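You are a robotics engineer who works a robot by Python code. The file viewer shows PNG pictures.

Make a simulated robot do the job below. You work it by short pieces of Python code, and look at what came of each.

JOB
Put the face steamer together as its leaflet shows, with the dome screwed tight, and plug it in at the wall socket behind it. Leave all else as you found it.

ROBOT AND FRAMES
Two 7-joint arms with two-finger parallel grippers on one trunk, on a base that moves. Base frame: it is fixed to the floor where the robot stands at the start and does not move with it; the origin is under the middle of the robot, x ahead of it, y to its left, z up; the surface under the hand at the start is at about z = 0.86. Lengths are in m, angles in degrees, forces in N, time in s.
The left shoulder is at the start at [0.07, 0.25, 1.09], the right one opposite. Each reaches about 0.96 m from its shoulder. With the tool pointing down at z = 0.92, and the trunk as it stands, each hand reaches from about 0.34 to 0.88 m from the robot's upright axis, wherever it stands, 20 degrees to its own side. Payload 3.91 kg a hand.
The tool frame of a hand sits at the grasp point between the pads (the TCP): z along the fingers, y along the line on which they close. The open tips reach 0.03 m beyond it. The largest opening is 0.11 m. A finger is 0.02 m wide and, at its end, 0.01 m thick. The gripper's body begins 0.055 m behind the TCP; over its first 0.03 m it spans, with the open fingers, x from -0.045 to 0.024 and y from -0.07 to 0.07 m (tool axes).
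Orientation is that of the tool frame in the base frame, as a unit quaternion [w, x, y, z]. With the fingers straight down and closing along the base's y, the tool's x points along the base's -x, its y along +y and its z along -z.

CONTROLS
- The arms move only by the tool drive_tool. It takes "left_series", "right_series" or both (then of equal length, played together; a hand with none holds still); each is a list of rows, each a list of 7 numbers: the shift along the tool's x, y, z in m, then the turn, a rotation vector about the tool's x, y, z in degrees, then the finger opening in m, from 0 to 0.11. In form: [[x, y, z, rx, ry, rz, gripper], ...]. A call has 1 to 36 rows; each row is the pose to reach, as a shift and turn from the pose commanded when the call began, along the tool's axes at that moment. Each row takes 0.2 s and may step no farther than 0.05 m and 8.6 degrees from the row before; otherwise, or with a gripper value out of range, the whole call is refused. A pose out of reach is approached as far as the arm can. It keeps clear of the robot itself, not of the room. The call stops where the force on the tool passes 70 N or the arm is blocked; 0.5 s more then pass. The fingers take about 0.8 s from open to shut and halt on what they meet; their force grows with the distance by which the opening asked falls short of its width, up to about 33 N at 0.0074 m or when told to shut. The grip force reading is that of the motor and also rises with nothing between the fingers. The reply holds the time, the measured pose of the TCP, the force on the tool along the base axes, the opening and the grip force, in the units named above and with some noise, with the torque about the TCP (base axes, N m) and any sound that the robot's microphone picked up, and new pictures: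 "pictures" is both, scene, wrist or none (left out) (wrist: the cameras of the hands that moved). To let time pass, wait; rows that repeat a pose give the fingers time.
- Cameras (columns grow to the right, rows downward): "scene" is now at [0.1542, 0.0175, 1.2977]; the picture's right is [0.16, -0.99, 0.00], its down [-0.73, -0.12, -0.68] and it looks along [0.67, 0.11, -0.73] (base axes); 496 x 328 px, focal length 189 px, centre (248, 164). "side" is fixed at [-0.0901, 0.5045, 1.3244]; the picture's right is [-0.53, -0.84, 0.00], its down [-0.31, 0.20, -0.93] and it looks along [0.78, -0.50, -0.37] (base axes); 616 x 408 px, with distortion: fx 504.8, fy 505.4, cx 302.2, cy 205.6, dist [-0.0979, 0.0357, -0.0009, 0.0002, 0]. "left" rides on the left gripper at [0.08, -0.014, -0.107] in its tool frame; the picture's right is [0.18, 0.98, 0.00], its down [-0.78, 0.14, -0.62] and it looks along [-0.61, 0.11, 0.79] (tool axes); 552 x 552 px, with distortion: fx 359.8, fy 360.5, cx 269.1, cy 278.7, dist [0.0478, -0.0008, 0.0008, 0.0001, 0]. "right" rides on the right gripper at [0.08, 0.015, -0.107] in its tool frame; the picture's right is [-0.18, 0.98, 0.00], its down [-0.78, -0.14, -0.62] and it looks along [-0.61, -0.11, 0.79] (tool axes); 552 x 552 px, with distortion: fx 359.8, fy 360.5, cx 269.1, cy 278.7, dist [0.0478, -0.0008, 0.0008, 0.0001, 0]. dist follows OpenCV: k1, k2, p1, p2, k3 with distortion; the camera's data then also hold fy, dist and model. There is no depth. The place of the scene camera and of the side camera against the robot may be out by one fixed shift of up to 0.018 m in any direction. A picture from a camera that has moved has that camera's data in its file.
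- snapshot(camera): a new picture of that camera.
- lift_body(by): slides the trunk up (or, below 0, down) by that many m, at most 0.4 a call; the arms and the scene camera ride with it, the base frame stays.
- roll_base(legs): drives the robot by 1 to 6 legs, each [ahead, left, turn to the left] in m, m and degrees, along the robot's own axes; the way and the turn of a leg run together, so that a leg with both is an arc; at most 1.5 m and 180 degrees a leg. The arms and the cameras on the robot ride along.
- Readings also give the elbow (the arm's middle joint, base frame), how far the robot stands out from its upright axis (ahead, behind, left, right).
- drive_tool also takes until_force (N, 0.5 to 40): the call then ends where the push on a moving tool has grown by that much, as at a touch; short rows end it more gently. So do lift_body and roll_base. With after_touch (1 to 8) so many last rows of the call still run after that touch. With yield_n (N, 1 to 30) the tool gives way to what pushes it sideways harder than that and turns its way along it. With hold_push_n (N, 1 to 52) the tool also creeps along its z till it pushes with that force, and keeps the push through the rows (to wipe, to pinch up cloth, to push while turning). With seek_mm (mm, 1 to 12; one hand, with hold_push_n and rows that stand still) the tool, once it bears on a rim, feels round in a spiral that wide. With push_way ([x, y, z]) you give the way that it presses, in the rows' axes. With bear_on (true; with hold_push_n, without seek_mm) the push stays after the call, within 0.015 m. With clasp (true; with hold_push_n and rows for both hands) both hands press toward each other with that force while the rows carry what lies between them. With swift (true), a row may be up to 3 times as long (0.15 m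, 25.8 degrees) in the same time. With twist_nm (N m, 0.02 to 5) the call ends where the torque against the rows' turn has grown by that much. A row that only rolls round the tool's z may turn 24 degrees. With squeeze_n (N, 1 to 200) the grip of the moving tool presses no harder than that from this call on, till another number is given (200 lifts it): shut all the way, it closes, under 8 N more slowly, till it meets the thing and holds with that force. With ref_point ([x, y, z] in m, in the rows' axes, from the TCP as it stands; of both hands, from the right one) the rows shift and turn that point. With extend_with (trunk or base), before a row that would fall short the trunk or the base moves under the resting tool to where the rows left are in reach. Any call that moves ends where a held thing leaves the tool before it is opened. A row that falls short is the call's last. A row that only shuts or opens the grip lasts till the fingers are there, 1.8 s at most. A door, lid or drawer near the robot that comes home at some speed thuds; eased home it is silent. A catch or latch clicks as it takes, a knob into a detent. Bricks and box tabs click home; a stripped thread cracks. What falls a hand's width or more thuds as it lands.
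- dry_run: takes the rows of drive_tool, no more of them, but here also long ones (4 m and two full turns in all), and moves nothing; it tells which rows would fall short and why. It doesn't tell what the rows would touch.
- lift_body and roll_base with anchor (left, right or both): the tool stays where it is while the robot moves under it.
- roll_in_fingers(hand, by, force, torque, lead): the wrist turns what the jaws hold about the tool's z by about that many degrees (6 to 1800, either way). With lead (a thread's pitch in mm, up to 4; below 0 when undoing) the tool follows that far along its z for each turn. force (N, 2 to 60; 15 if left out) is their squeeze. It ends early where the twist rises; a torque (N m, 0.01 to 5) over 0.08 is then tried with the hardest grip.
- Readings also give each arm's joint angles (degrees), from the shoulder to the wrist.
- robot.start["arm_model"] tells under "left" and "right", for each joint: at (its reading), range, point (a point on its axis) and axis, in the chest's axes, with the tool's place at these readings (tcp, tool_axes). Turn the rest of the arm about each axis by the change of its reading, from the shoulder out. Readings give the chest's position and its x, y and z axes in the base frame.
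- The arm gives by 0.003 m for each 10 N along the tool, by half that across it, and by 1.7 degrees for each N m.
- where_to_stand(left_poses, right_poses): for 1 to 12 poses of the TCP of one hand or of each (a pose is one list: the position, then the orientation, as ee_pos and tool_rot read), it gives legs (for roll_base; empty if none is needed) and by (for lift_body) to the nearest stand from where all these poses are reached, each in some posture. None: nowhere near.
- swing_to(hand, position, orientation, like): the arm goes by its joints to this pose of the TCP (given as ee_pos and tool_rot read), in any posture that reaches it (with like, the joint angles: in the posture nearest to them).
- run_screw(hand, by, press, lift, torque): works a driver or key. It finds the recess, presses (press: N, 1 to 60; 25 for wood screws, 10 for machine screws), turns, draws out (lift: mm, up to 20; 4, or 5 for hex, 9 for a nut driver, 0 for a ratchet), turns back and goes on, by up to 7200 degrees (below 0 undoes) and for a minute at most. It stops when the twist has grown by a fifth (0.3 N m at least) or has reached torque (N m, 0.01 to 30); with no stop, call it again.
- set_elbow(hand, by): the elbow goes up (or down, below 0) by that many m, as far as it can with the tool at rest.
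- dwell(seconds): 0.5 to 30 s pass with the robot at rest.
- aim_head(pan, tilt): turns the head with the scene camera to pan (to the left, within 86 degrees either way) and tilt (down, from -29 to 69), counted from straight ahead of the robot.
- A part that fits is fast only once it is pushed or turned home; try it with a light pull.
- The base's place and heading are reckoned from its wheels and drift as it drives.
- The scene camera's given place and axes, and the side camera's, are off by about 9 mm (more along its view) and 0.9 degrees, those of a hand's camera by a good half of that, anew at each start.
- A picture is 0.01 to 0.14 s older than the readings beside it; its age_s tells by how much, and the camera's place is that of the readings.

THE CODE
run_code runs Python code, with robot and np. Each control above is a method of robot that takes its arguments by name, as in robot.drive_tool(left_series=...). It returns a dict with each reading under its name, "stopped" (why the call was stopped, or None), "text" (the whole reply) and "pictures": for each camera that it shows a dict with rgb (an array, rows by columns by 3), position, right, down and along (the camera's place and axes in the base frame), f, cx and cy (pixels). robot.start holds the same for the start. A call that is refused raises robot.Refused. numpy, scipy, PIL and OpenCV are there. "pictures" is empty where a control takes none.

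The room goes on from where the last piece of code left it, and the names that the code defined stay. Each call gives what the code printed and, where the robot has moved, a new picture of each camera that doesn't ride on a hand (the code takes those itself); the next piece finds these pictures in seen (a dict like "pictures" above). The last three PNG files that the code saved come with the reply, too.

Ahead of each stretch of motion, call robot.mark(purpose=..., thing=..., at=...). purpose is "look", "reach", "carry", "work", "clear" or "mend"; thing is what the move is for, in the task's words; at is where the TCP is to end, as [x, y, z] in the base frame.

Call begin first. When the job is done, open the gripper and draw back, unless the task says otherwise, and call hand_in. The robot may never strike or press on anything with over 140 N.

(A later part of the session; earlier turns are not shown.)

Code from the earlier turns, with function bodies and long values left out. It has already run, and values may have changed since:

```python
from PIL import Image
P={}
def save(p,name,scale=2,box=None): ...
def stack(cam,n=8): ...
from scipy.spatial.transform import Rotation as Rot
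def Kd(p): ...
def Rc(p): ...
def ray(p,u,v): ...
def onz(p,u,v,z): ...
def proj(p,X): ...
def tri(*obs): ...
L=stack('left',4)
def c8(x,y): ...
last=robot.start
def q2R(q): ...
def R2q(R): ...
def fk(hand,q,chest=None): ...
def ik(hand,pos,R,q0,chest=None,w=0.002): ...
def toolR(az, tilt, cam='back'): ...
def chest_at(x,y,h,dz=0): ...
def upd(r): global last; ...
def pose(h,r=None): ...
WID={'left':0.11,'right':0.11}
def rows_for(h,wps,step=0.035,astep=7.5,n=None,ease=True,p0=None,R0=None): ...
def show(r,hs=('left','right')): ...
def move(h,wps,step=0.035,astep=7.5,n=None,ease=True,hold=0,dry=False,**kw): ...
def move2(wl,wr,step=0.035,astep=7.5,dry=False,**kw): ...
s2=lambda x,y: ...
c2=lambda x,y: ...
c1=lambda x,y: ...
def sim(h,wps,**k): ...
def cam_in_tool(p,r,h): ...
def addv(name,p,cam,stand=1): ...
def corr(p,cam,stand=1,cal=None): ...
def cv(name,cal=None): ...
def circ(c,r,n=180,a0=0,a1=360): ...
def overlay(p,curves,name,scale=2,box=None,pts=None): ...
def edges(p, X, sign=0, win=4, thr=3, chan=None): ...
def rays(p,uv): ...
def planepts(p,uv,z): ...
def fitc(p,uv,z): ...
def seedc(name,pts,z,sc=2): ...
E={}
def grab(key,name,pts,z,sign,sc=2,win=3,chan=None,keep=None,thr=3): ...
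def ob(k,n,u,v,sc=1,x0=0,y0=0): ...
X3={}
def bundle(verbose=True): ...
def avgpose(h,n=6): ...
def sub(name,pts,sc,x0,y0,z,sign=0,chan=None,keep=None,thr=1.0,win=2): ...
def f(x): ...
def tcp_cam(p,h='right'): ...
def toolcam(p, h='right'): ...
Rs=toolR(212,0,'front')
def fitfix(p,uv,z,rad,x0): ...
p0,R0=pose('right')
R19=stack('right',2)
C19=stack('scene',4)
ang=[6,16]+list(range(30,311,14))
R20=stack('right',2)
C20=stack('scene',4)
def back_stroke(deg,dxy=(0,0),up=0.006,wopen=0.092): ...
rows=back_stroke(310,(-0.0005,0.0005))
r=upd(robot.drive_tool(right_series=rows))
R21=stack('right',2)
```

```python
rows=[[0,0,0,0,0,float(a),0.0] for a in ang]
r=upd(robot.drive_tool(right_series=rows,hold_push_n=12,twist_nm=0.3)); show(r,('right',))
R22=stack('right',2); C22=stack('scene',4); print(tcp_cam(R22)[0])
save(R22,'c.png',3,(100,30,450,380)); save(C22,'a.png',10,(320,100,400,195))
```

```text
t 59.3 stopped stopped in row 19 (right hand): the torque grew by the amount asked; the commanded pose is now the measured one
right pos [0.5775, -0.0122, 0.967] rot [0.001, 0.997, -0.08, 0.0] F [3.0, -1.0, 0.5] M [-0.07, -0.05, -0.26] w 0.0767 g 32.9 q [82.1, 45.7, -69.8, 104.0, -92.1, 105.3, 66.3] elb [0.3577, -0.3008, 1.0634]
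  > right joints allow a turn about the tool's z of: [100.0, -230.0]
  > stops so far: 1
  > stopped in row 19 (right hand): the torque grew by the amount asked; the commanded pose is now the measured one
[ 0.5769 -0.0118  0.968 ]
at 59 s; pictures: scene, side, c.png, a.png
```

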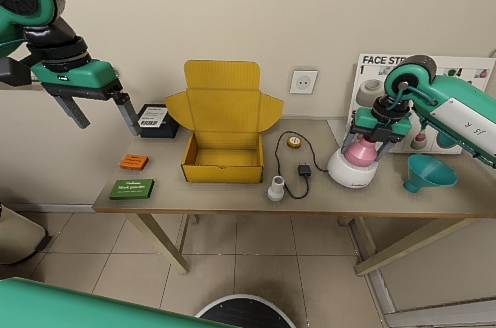

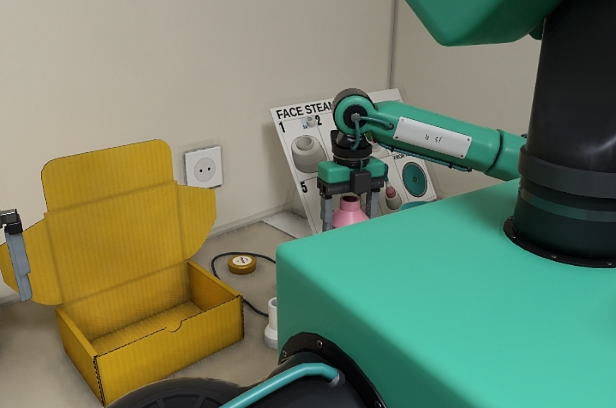

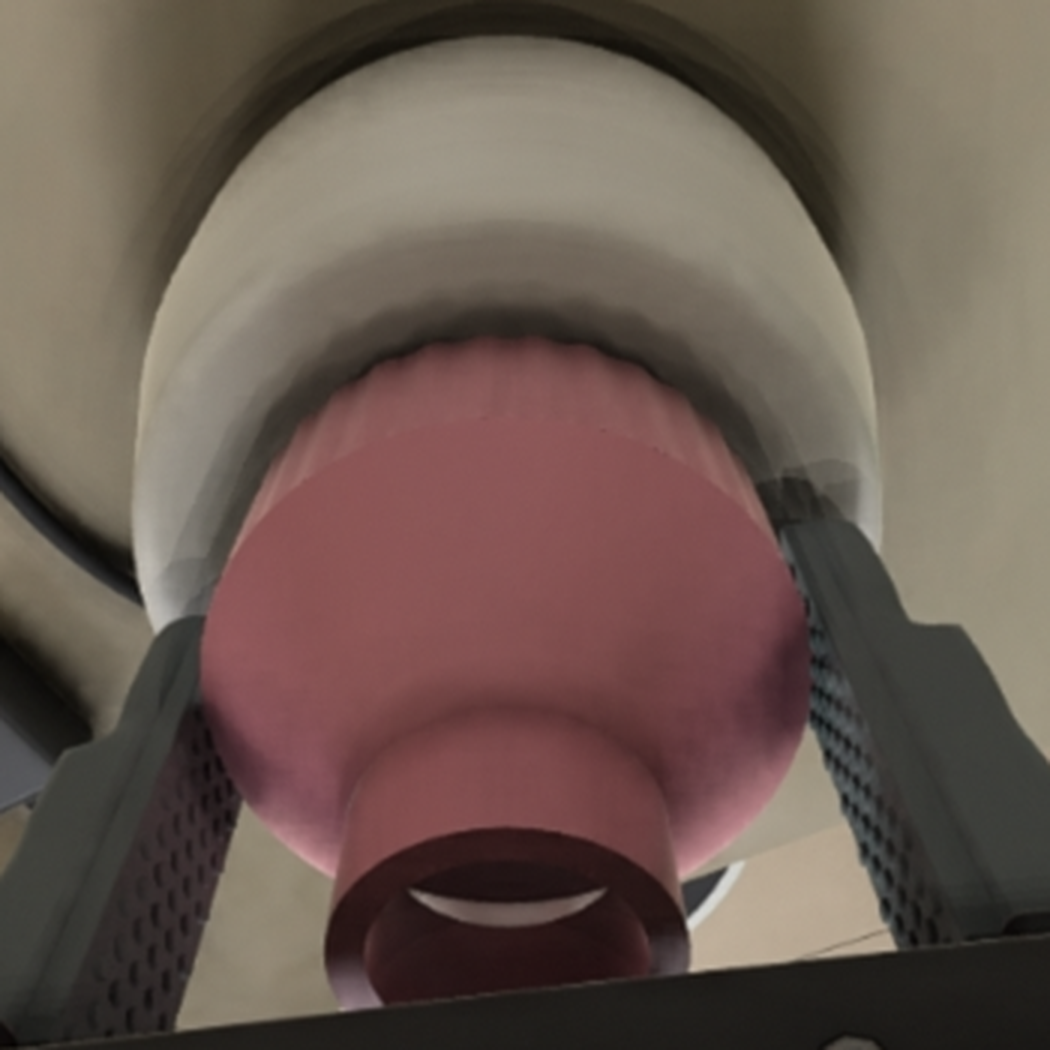

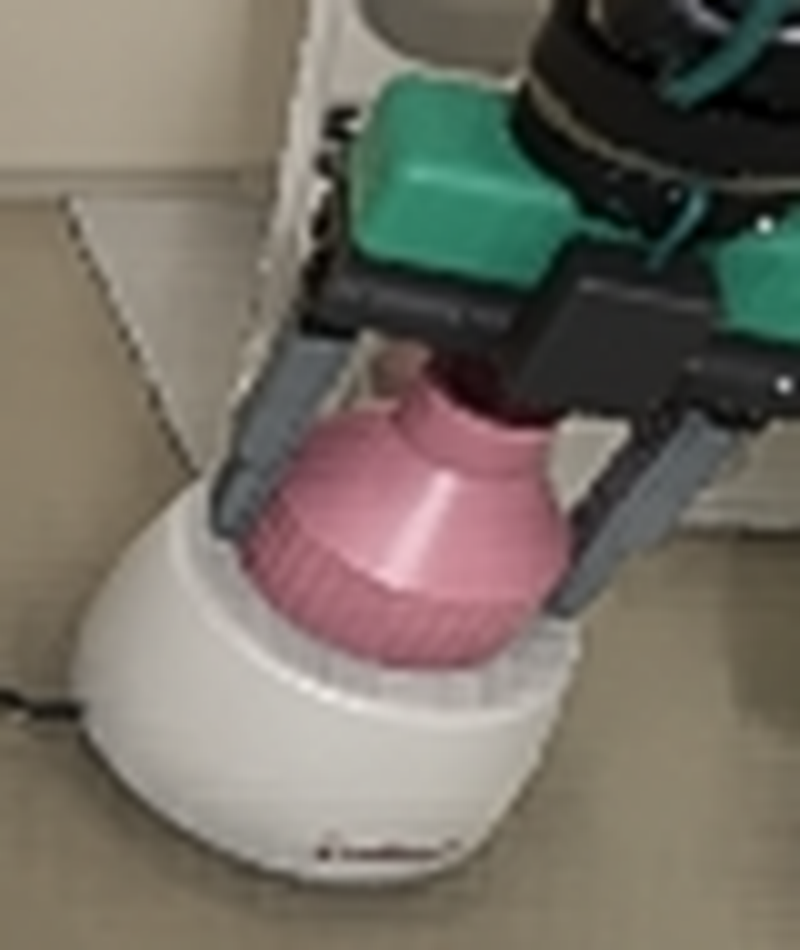

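```python
def yaw(R): return np.degrees(np.arctan2(R[1,0],R[0,0]))
y0=yaw(pose('right')[1])
rows=[[0,0,0,0,0,0,0.0]]*2+[[0,0,0,0,0,float(a),0.0] for a in np.arange(1,25)*0.9]
r=upd(robot.drive_tool(right_series=rows,hold_push_n=28,twist_nm=0.9)); show(r,('right',))
print('turned',y0-yaw(pose('right')[1]))
R23=stack('right',2); C23=stack('scene',6); print(tcp_cam(R23)[0])
W=Image.new('RGB',(1400,700)); W.paste(overlay(R22,[],None,2,(100,30,450,380)),(0,0)); W.paste(overlay(R23,[],None,2,(100,30,450,380)),(700,0)); W.save('c.png')
W=Image.new('RGB',(1500,600)); [W.paste(overlay(c,[],None,8,(320,125,382,195)),(500*i,0)) for i,c in enumerate([C20,C22,C23])]; W.save('a.png')
```

```text
t 63.5 stopped stopped in row 15 (right hand): the torque grew by the amount asked; the commanded pose is now the measured one
right pos [0.5764, -0.0126, 0.9627] rot [0.001, 0.989, -0.149, 0.004] F [-3.3, 0.8, 0.1] M [0.09, -0.05, 0.12] w 0.0767 g 33.3 q [81.5, 45.7, -69.6, 104.3, -93.0, 104.9, 74.1] elb [0.3629, -0.3005, 1.0615]
  > right joints allow a turn about the tool's z of: [100.0, -240.0]
  > stops so far: 1
  > stopped in row 15 (right hand): the torque grew by the amount asked; the commanded pose is now the measured one
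turned 7.959752889618516
[ 0.5773 -0.0113  0.964 ]
at 64 s; pictures: scene, side, c.png, a.png
```

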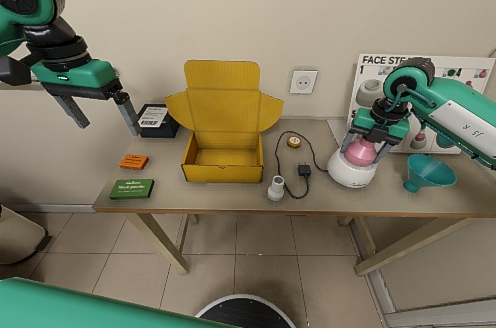

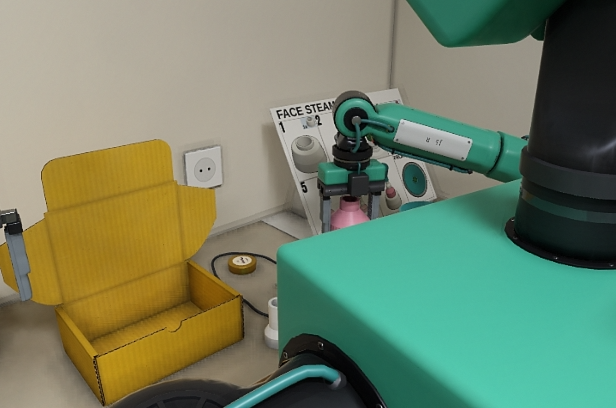

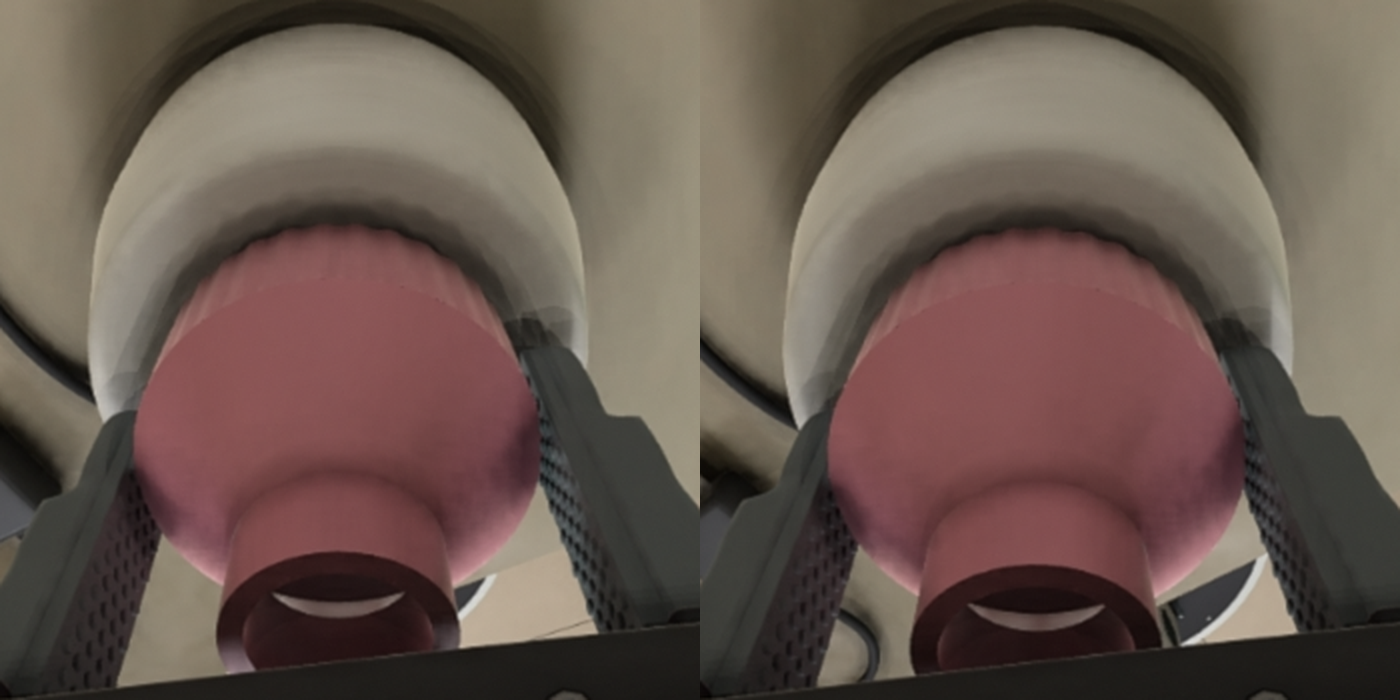

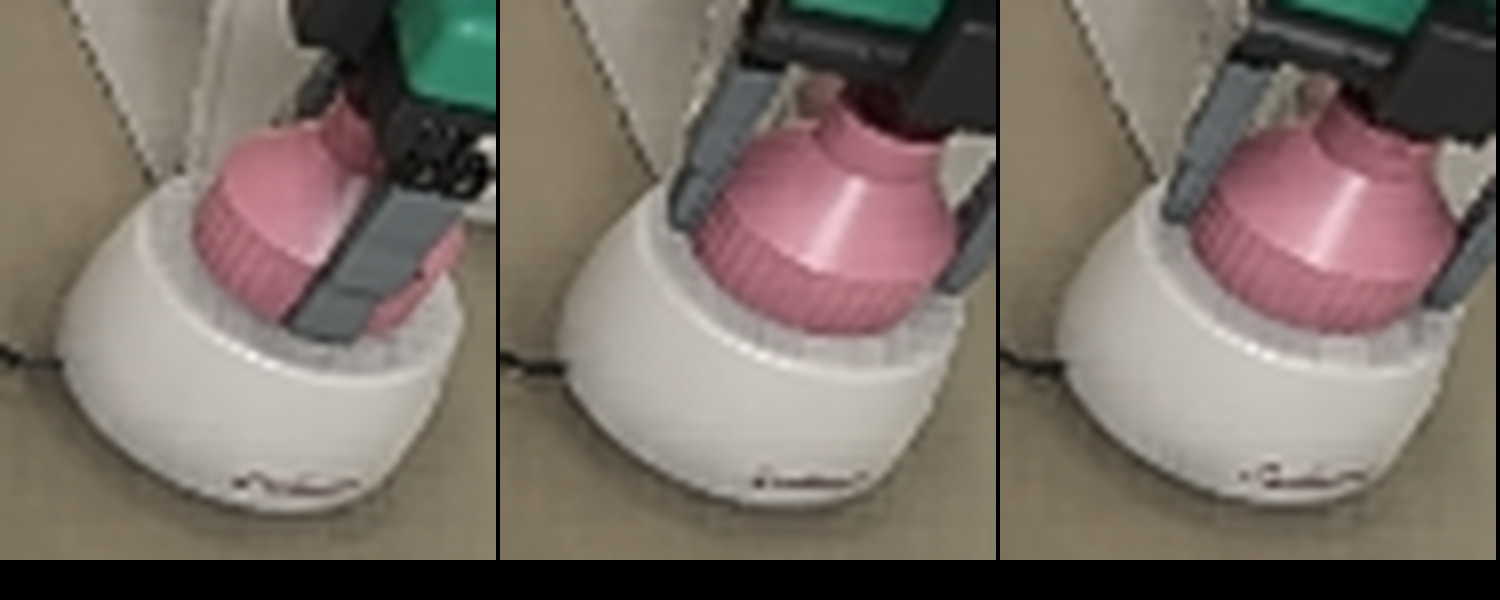

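```python
y0=yaw(pose('right')[1])
rows=[[0,0,0,0,0,0,0.0]]*1+[[0,0,0,0,0,float(a),0.0] for a in np.arange(1,15)*0.8]
r=upd(robot.drive_tool(right_series=rows,hold_push_n=22,twist_nm=0.9)); show(r,('right',))
print('turned',y0-yaw(pose('right')[1]))
R24=stack('right',2); C24=stack('scene',6); print(tcp_cam(R24)[0])
W=Image.new('RGB',(1600,900)); W.paste(overlay(R23,[],None,4,(40,130,240,355)),(0,0)); W.paste(overlay(R24,[],None,4,(40,130,240,355)),(800,0)); W.save('c.png')
W=Image.new('RGB',(1500,600)); [W.paste(overlay(c,[],None,8,(320,125,382,195)),(500*i,0)) for i,c in enumerate([C22,C23,C24])]; W.save('a.png')
```

```text
t 65.1 stopped stopped in row 4 (right hand): the torque grew by the amount asked; the commanded pose is now the measured one
right pos [0.5765, -0.0127, 0.9627] rot [0.001, 0.989, -0.148, 0.006] F [-1.8, 0.9, 0.4] M [0.02, -0.1, 0.08] w 0.0767 g 33.2 q [81.4, 45.7, -69.6, 104.3, -93.2, 104.9, 74.0] elb [0.3629, -0.3005, 1.0615]
  > right joints allow a turn about the tool's z of: [100.0, -240.0]
  > stops so far: 1
  > stopped in row 4 (right hand): the torque grew by the amount asked; the commanded pose is now the measured one
turned -0.11319705204285313
[ 0.5766 -0.0107  0.9631]
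at 65 s; pictures: scene, side, c.png, a.png
```

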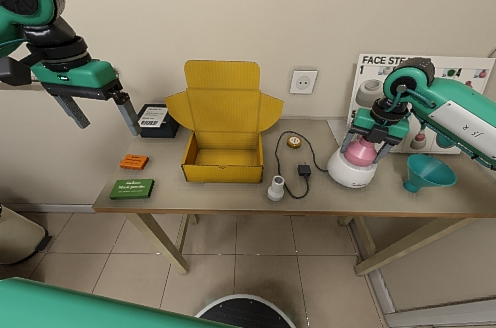

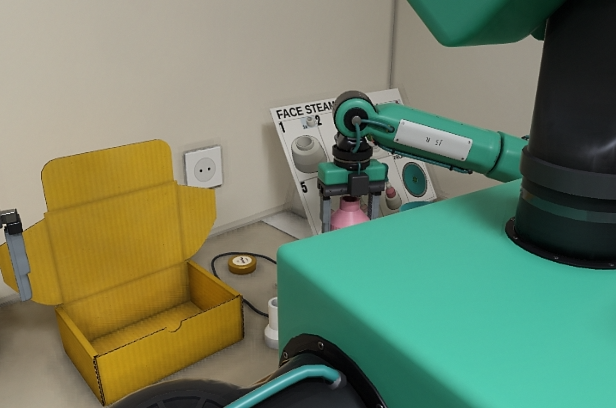

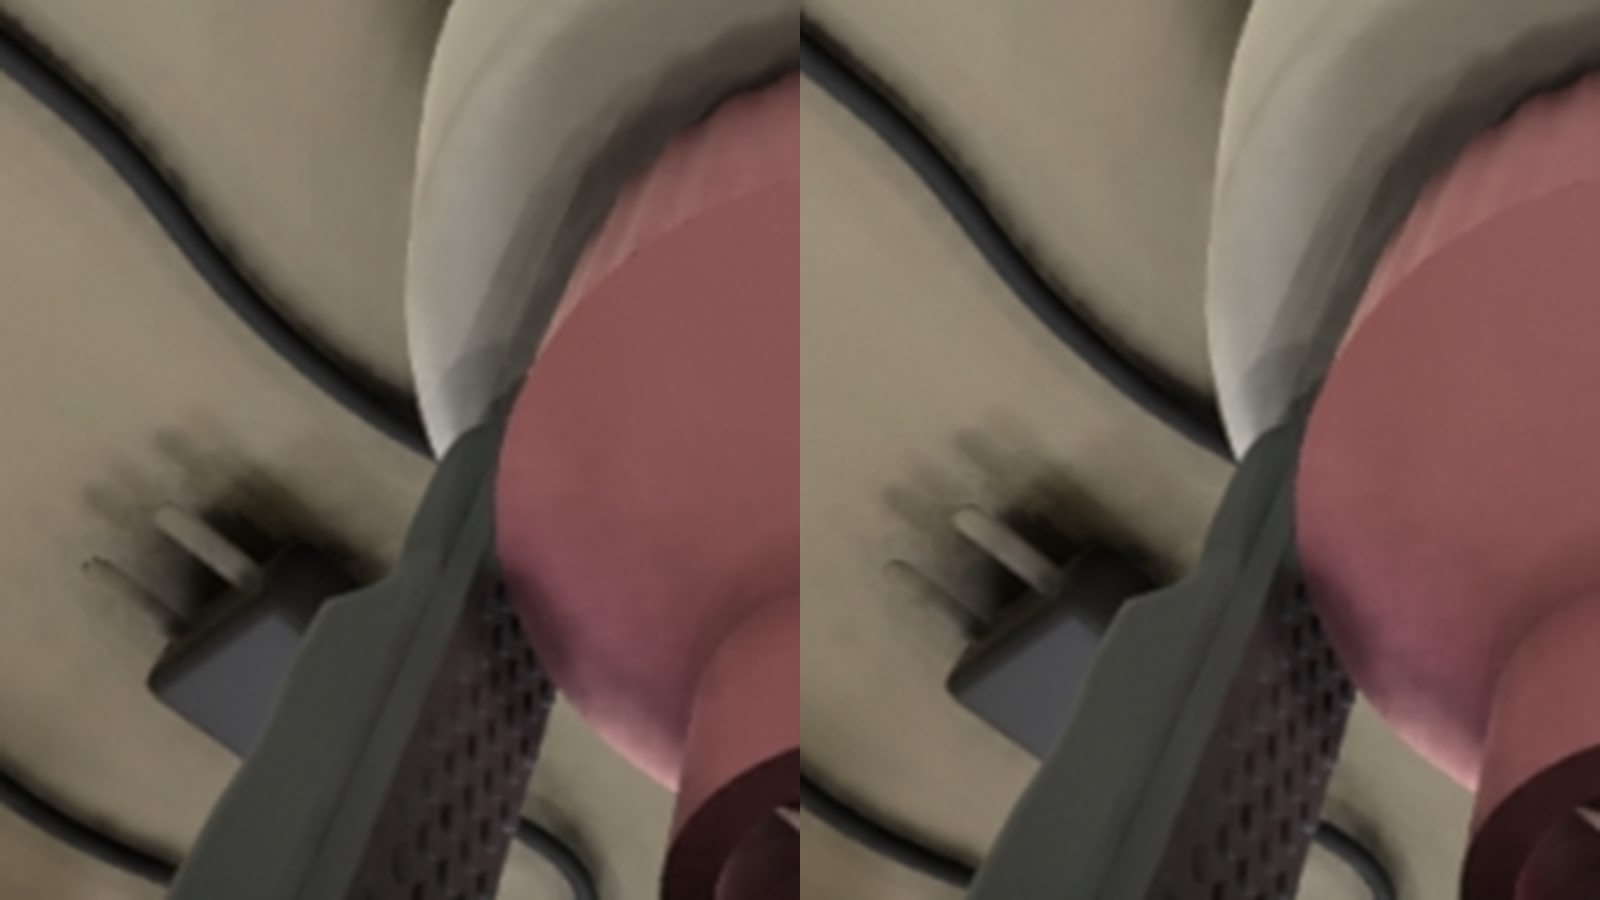

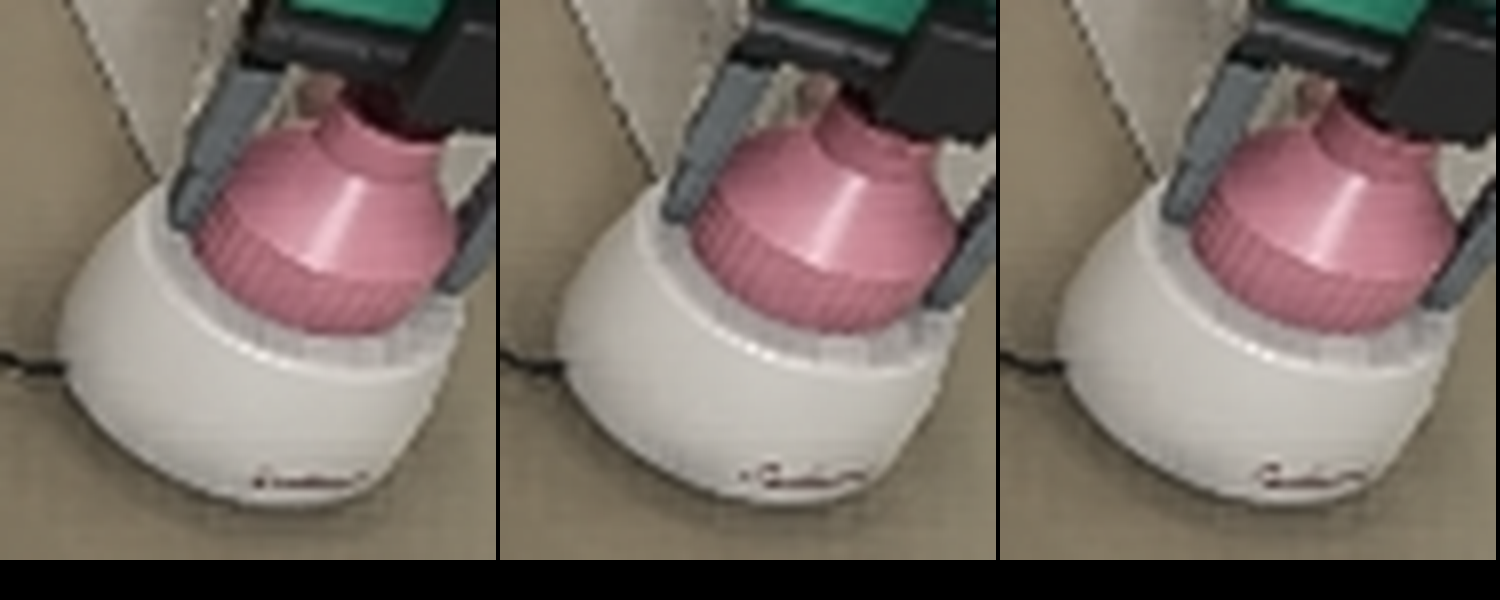

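```python
L2=stack('left',3); addv('L2',L2,'left')
smp=[(P['left'],robot.start),(L2,last)]
cts=[cam_in_tool(p,r,'left') for p,r in smp]; print([c[0] for c in cts]); cRnL=Rot.from_matrix([c[1] for c in cts]).mean().as_matrix(); print(cRnL.T)
camL=dict(L); camL['position']=np.array([0.08,-0.014,-0.107]); camL['right'],camL['down'],camL['along']=cRnL.T; addv('LT',camL,'left',2)
w=0.11; print((proj(camL,[[0.0095,-w/2,0.0275],[-0.0095,-w/2,0.0275],[0.0095,w/2,0.0275],[-0.0095,w/2,0.0275]])*2).round(0))
n=X3['neck']; cs=[circ(n,0.0155,24),circ([n[0],n[1],0.862],0.023,30),circ([n[0],n[1],0.882],0.023,30)]
a=overlay(cv('L'),cs,None,6,(0,70,120,180)); b=overlay(cv('C2'),cs,None,16,(258,167,298,207))
W=Image.new('RGB',(1400,660)); W.paste(a,(0,0)); W.paste(b,(730,0)); W.save('a.png')
save(L2,'b.png',2)
f0=np.array([0.552,-0.191]); cs=[circ([*f0,0.95],0.056,50),circ([*f0,0.862],0.019,20),circ([*f0,0.885],0.019,20)]
a=overlay(cv('S'),cs,None,10,(395,195,465,260)); b=overlay(cv('C'),cs,None,12,(320,135,375,190))
W=Image.new('RGB',(1400,660)); W.paste(a,(0,0)); W.paste(b,(730,0)); W.save('c.png')
```

```text
[array([ 0.0794, -0.0154, -0.1057]), array([ 0.0795, -0.0152, -0.1086])]
[[ 0.1795  0.9838  0.0001]
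 [-0.775   0.1415 -0.6159]
 [-0.6059  0.1105  0.7878]]
[[271. 386.]
 [276. 468.]
 [794. 472.]
 [761. 541.]]
at 65 s; pictures: a.png, b.png, c.png
```

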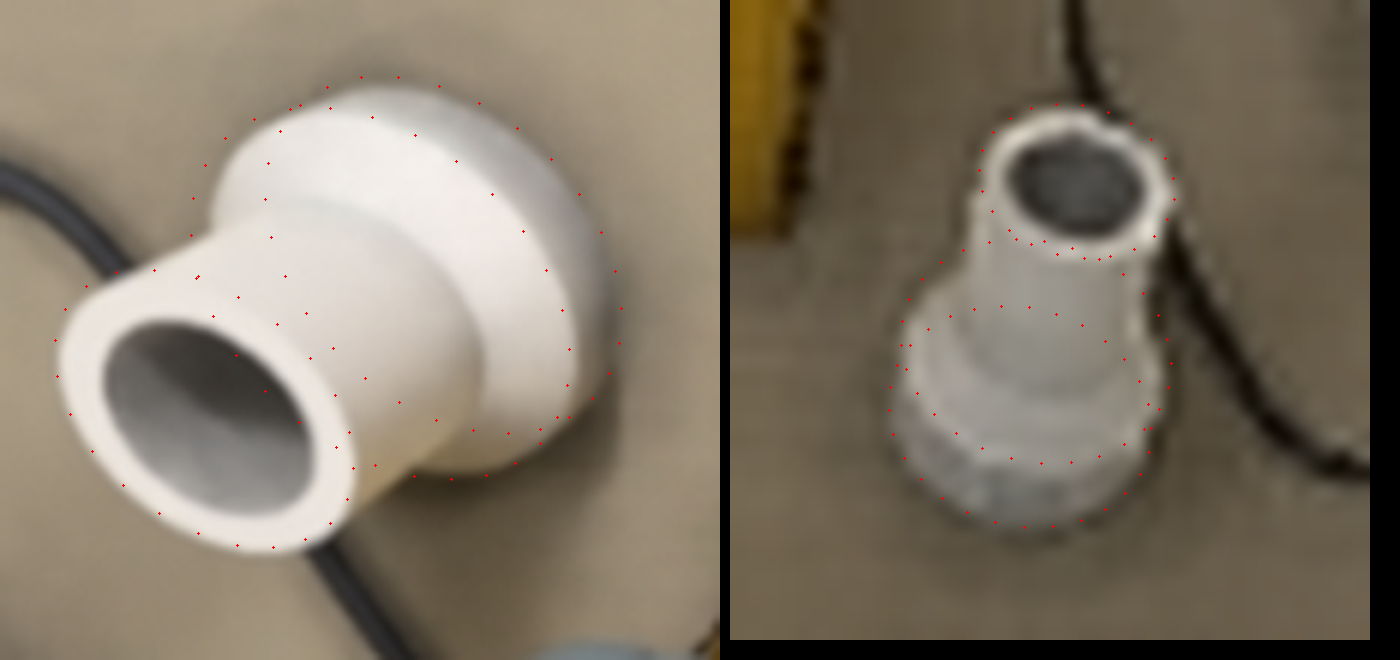

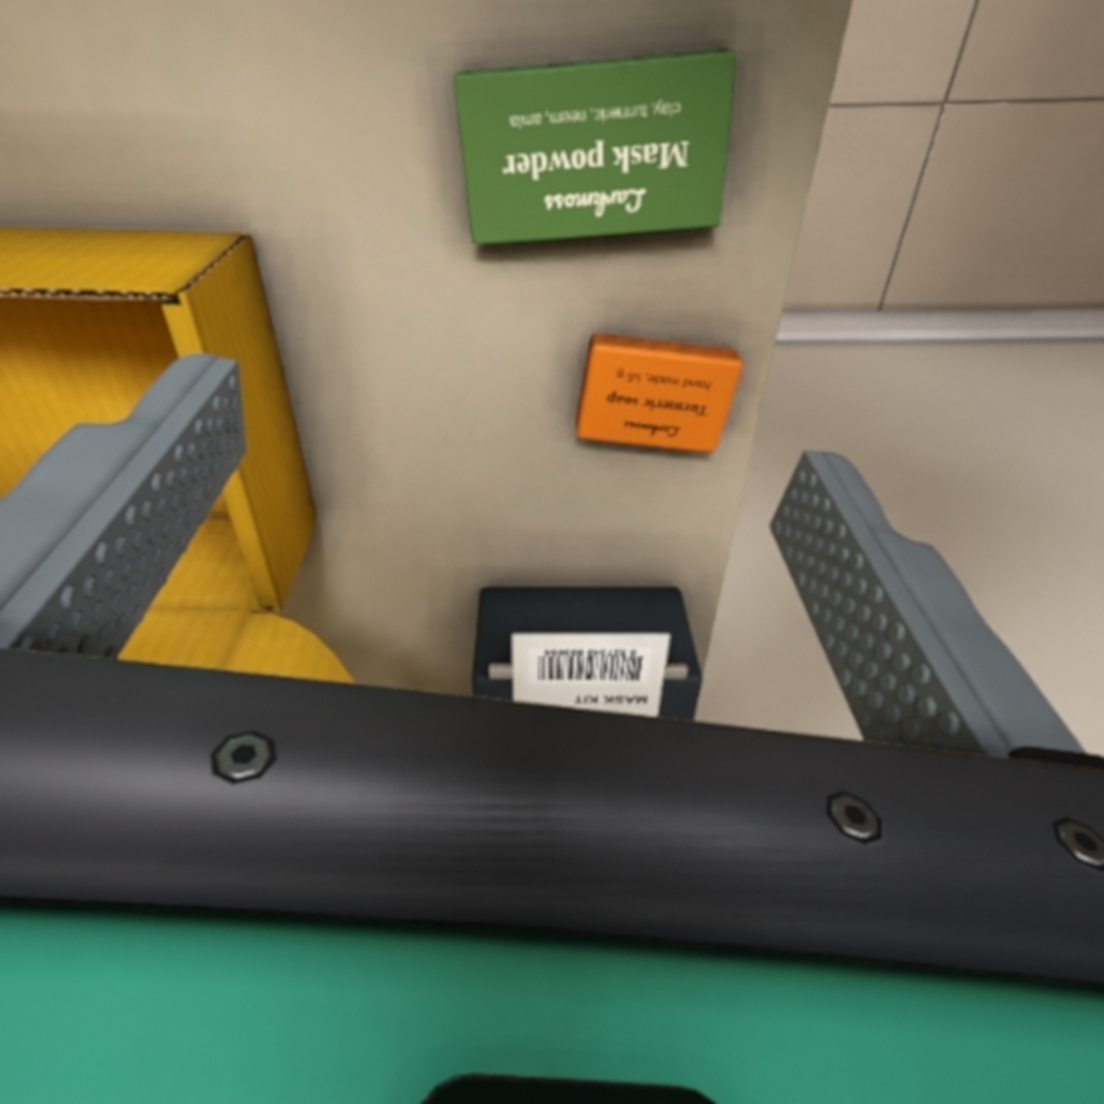

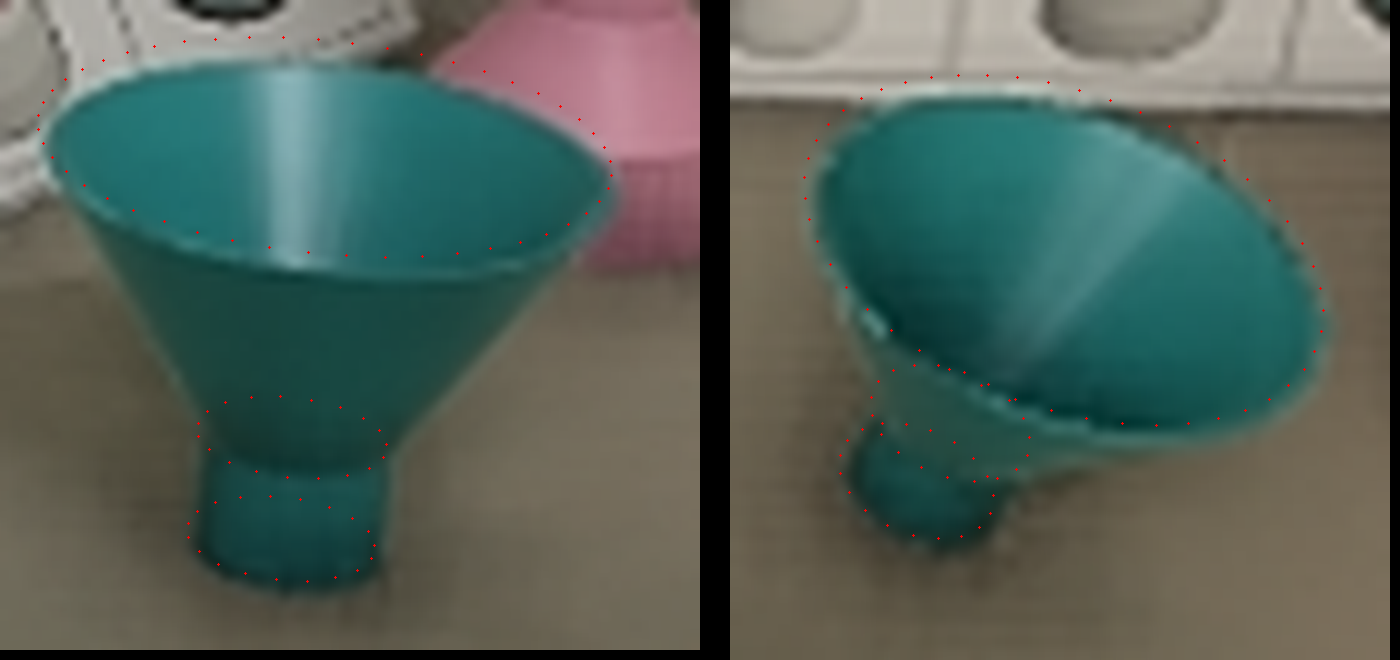

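```python
Rn=toolR(35,0,'front')
robot.mark(purpose='clear',thing='dome',at=[0.576,-0.010,1.055])
WID['right']=0.096
rows=[[0,0,0,0,0,0,0.096]]+rows_for('right',[((0.5765,-0.012,1.01),None,0.096),((0.576,-0.010,1.055),toolR(-5,0,'front'),0.09)],step=0.028)
r=upd(robot.drive_tool(right_series=rows)); WID['right']=0.09; show(r,('right',))
R25=stack('right',3); addv('R25',R25,'right'); C25=stack('scene',4); S25=stack('side',4)
overlay(cv('R25'),[circ([0.576,-0.012,1.0],0.018,30),circ([0.576,-0.012,0.958],0.039,50)],'c.png',2)
wp=[((0.545,0.06,1.06),toolR(12,0,'front'),0.07),((0.47,0.185,1.035),Rn,0.055),((0.451,0.205,0.99),Rn,0.055)]
sim('right',wp)
```

```text
t 67.1 stopped None
right pos [0.5748, -0.0101, 1.0551] rot [-0.001, 0.999, -0.049, 0.0] F [0.6, -0.1, 0.9] M [0.02, 0.01, -0.03] w 0.0901 g 0.0 q [100.6, 45.6, -82.1, 100.7, -79.7, 103.6, 62.2] elb [0.3549, -0.2977, 1.1591]
  > right joints allow a turn about the tool's z of: [110.0, -230.0]
  > stops so far: 1
[0.569 0.006 1.057] [101.  44. -82. 101. -79. 103.  60.] elb [ 0.366 -0.291  1.157] wr [0.569 0.006 1.247] 0.0 0.0
[0.544 0.061 1.06 ] [101.  39. -81. 104. -78. 103.  55.] elb [ 0.388 -0.263  1.162] wr [0.545 0.061 1.25 ] 0.0 0.0
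[0.512 0.121 1.055] [100.  32. -80. 107. -77. 102.  55.] elb [ 0.412 -0.226  1.165] wr [0.512 0.121 1.245] 0.0 0.0
[0.478 0.175 1.04 ] [ 99.  26. -80. 110. -77. 100.  54.] elb [ 0.432 -0.187  1.162] wr [0.478 0.175 1.23 ] 0.0 0.0
[0.455 0.201 1.004] [ 97.  23. -82. 113. -80.  97.  56.] elb [ 0.443 -0.166  1.146] wr [0.455 0.201 1.194] 0.0 0.0
[0.451 0.205 0.99 ] [ 96.  22. -83. 114. -82.  96.  57.] elb [ 0.445 -0.163  1.139] wr [0.451 0.205 1.18 ] 0.0 0.0
at 67 s; pictures: scene, side, c.png
```

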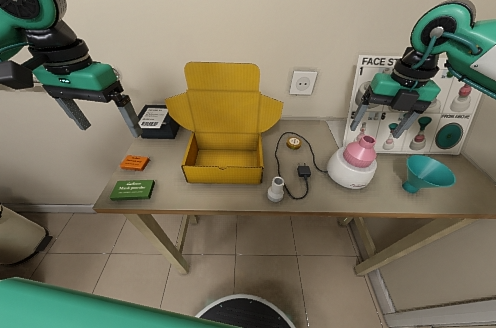

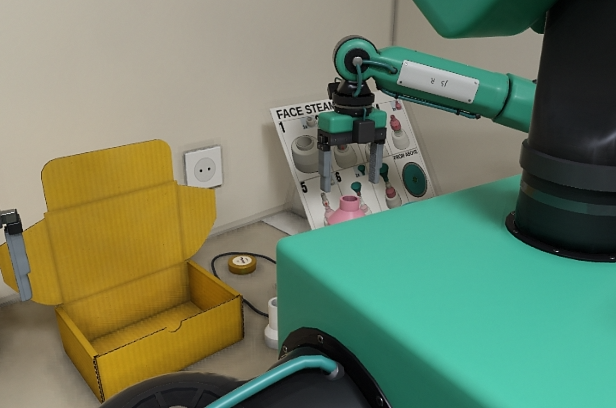

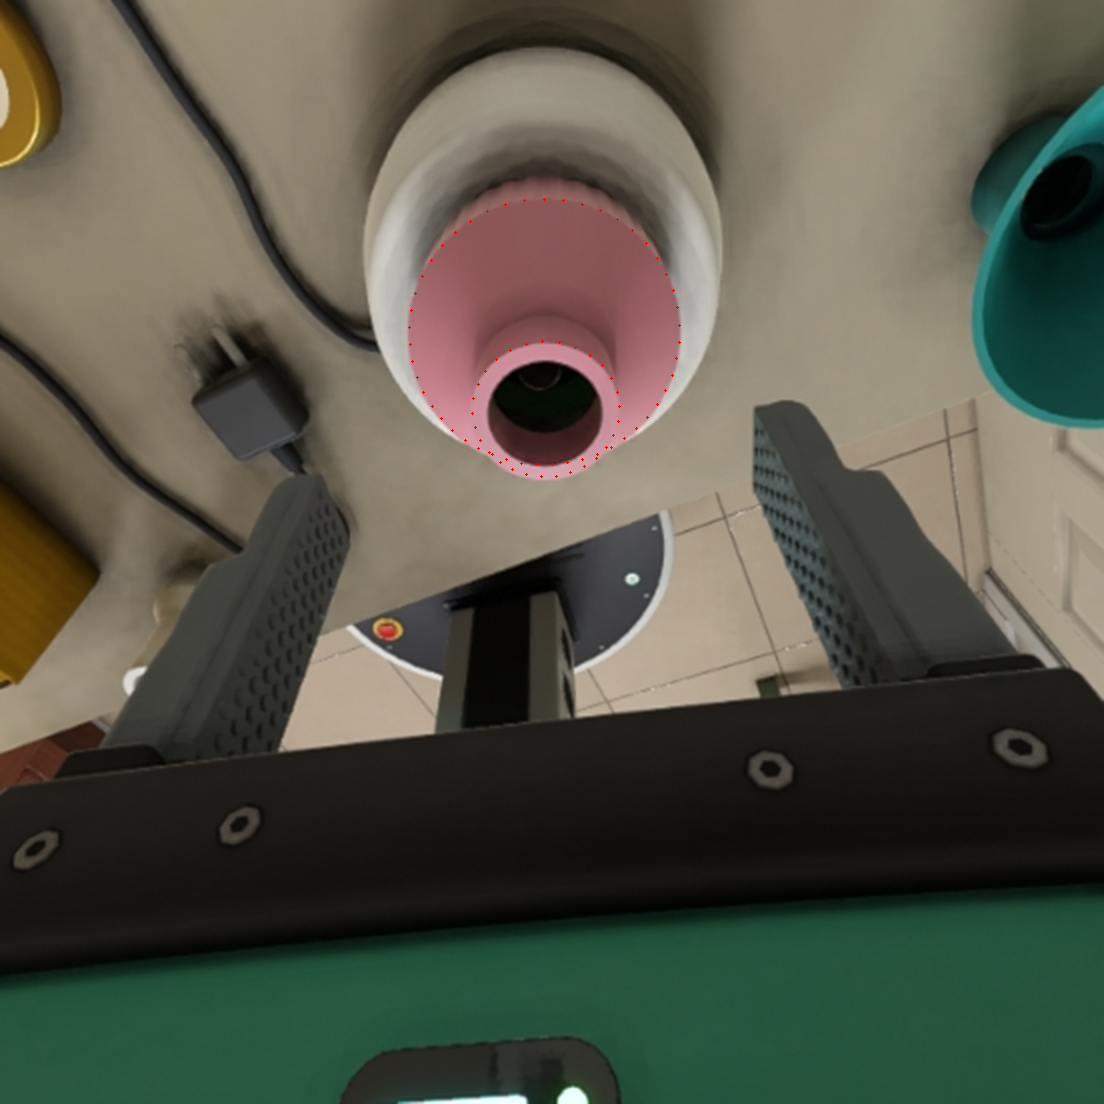

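```python
robot.mark(purpose='reach',thing='white neck',at=[0.451,0.205,0.99])
r=move('right',wp,step=0.033)
R26=stack('right',3); addv('R26',R26,'right'); print(tcp_cam(R26)[0])
n=X3['neck']; cs=[circ(n,0.0155,24),circ([n[0],n[1],0.862],0.022,30),circ([n[0],n[1],0.882],0.022,30)]
overlay(cv('R26'),cs,'c.png',2); save(R26,'a.png',8,(205,110,345,250))
```

```text
t 69.7 stopped None
right pos [0.451, 0.2054, 0.9882] rot [0.001, 0.953, 0.304, -0.002] F [1.4, 0.8, -0.7] M [0.02, 0.03, 0.0] w 0.0555 g 0.0 q [97.0, 22.7, -83.7, 114.5, -80.4, 95.6, 57.1] elb [0.4442, -0.1651, 1.1429]
  > right joints allow a turn about the tool's z of: [160.0, -230.0]
  > stops so far: 1
[0.4512 0.2056 0.9903]
at 70 s; pictures: scene, side, c.png, a.png
```

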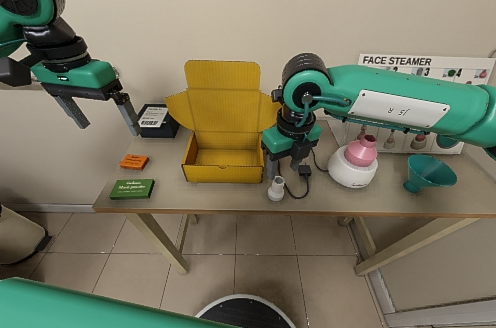

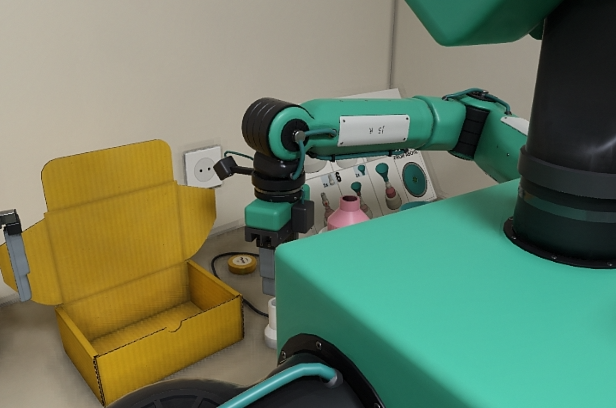

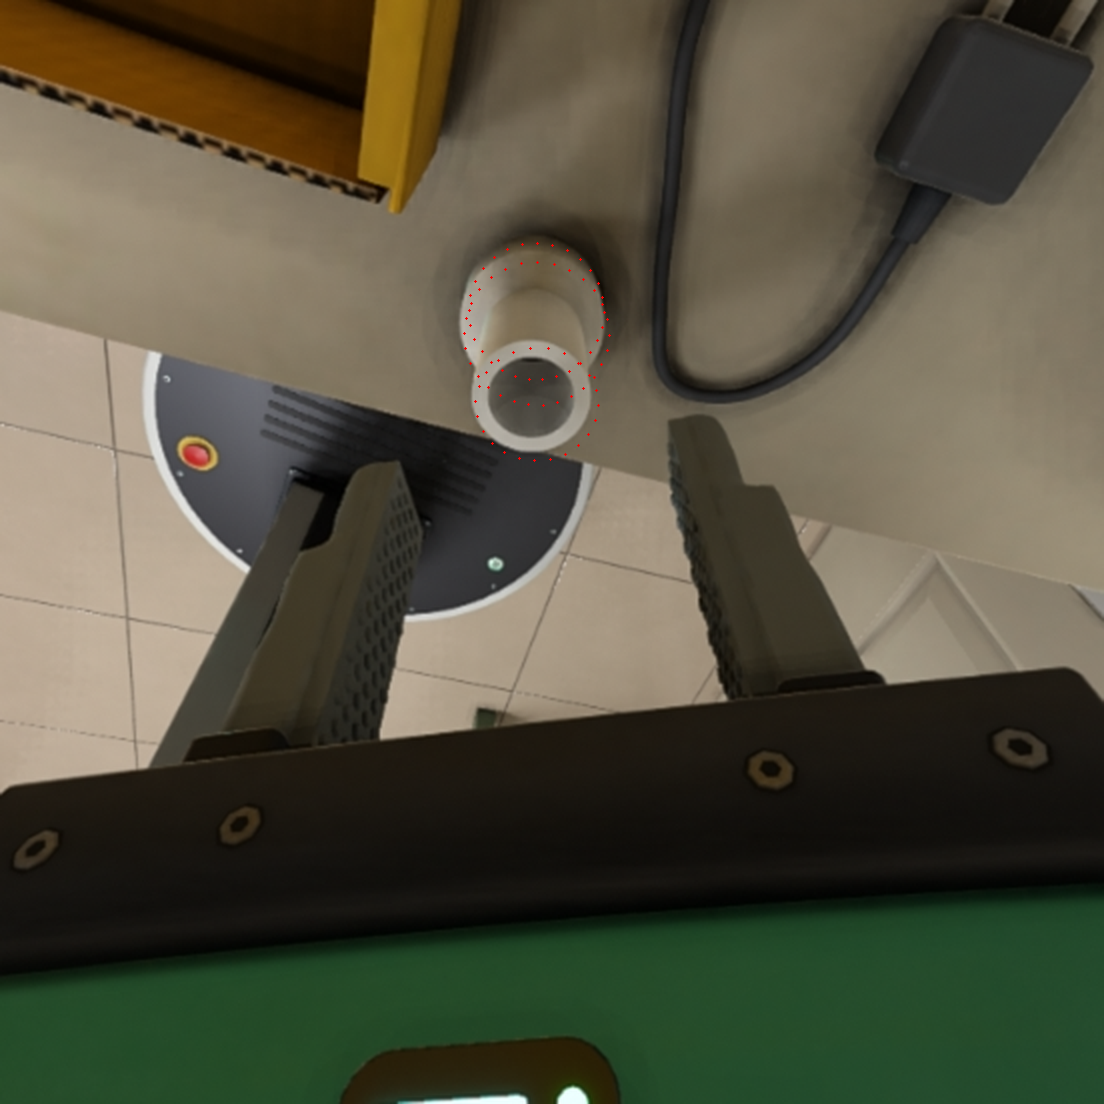

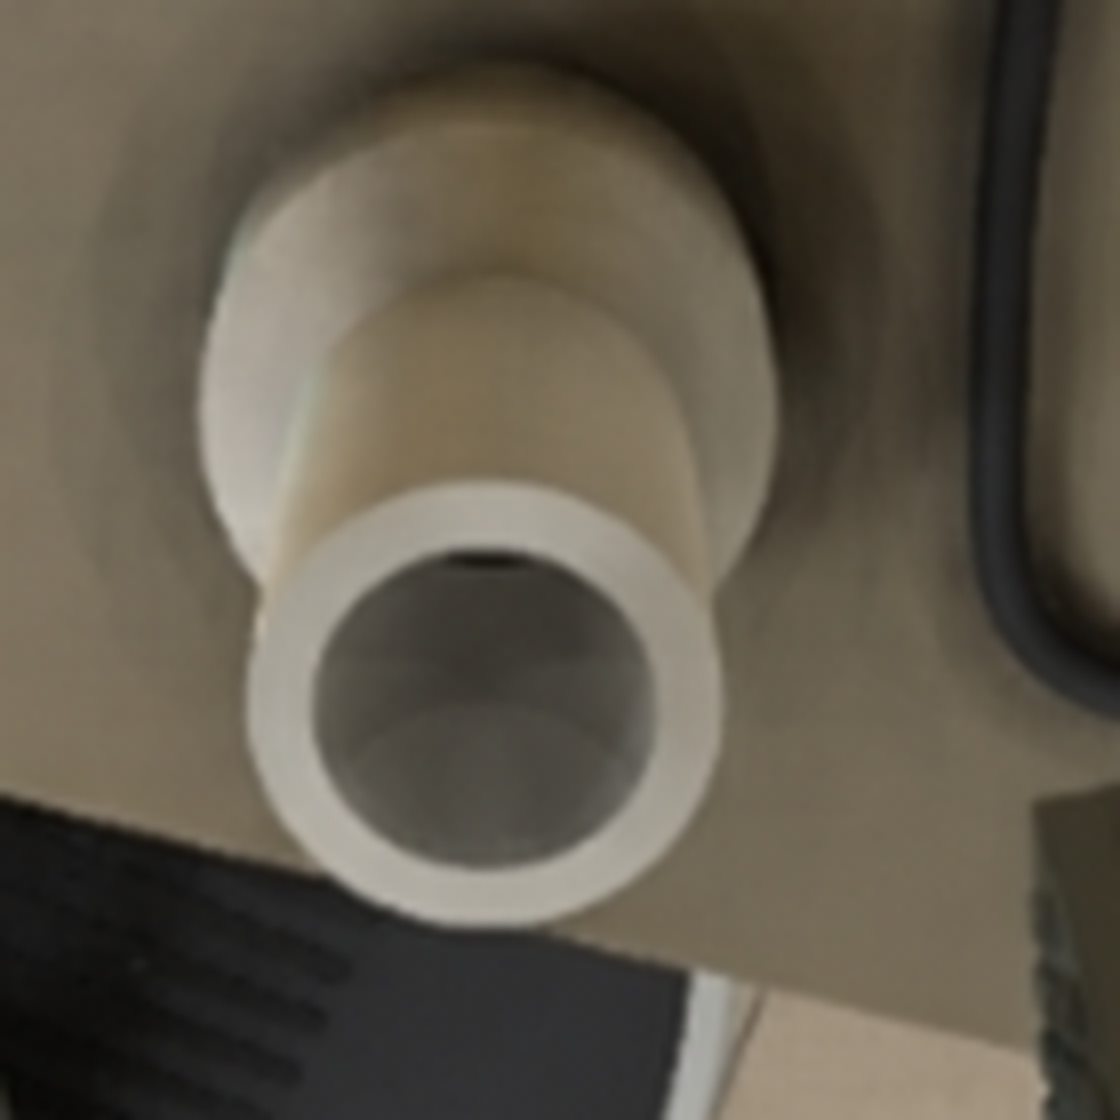

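```python
p=cv('R26')
no=sub('R26',[(246,700),(310,545),(485,480),(660,545),(724,700),(650,870),(480,928),(310,860)],8,205,110,0.929,-1)
ni=sub('R26',[(312,705),(365,590),(485,547),(610,592),(657,705),(600,830),(480,870),(360,825)],8,205,110,0.929,1)
nb=np.array([(199,410),(212,305),(265,210),(380,137),(490,120),(600,140),(700,205),(765,310),(778,410),(755,530),(720,590),(255,585),(215,510)])/8+[205,110]
nt=np.array([(330,360),(400,297),(490,275),(590,295),(660,355)])/8+[205,110]
nf=np.array([(340,120),(420,75),(500,62),(590,80),(660,125)])/8+[205,110]
for z in (0.922,0.926,0.93): print('top',z,fitc(p,no,z),fitc(p,ni,z))
for z in (0.876,0.88,0.884): print('bell',z,fitc(p,nb,z))
c=fitc(p,no,0.926)
for z in (0.886,0.89,0.894): print('tubefoot',z,np.linalg.norm(planepts(p,nt,z)[:,:2]-c[:2],axis=1))
for z in (0.858,0.862,0.866): print('foot',z,np.linalg.norm(planepts(p,nf,z)[:,:2]-c[:2],axis=1))
E[('neck_o','R26')]=no; E[('neck_i','R26')]=ni
uv=proj(p,[[*fitc(p,no,0.927)[:2],0.927]])[0]
print(tri((p,*uv),(cv('C'),591/3,499/3),(cv('S'),668/2.4,724/2.4),(cv('C2'),838/3,534/3),(cv('L'),69/2,278/2)))
```

```text
top 0.922 [0.4496 0.2063 0.0156] [0.4497 0.2063 0.0113]
top 0.926 [0.4513 0.2071 0.0152] [0.4514 0.2071 0.011 ]
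top 0.93 [0.4531 0.2079 0.0149] [0.4531 0.2079 0.0108]
bell 0.876 [0.4516 0.2072 0.0226]
bell 0.88 [0.453  0.2078 0.0222]
bell 0.884 [0.4543 0.2084 0.0218]
tubefoot 0.886 [0.0145 0.0147 0.0149 0.0154 0.0156]
tubefoot 0.89 [0.0152 0.0159 0.0162 0.0165 0.0163]
tubefoot 0.894 [0.016  0.017  0.0174 0.0176 0.0171]
foot 0.858 [0.0213 0.0218 0.0221 0.0223 0.0221]
foot 0.862 [0.0221 0.0228 0.0231 0.0232 0.0229]
foot 0.866 [0.0229 0.0237 0.0241 0.0241 0.0236]
(array([0.4517, 0.2057, 0.9278]), [0.0017, 0.001, 0.0008, 0.0007, 0.0009])
at 70 s; pictures: none, as the robot has not moved
```

```python
robot.mark(purpose='reach',thing='white neck',at=[0.4515,0.207,0.919])
tp=(pose('right')[0]+tcp_cam(R26)[0])/2
rows=rows_for('right',[((0.4515,0.207,0.955),Rn,0.052),((0.4515,0.207,0.9195),Rn,0.044)],step=0.018,p0=np.array([0.4511,0.2055,0.990]),R0=pose('right')[1]); rows.append(rows[-1][:6]+[0.0])
r=upd(robot.drive_tool(right_series=rows)); WID['right']=0.0; show(r,('right',))
R27=stack('right',3); addv('R27',R27,'right'); print(tcp_cam(R27)[0])
tc=toolcam(R27)
overlay(tc,[circ([0,0,0.007],0.0152,30),circ([0,0,-0.0435],0.0226,30),circ([0,0,-0.0595],0.0226,30)],'c.png',6,(190,140,350,340))
```

```text
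t 71.7 stopped None
right pos [0.4516, 0.2079, 0.9171] rot [0.002, 0.953, 0.302, 0.002] F [-0.5, 0.1, 0.0] M [0.03, 0.01, -0.01] w 0.029 g 32.5 q [91.1, 22.6, -88.8, 115.5, -88.7, 91.1, 57.9] elb [0.446, -0.1629, 1.1026]
  > right joints allow a turn about the tool's z of: [110.0, -230.0]
  > stops so far: 1
[0.4527 0.2089 0.9185]
at 72 s; pictures: scene, side, c.png
```

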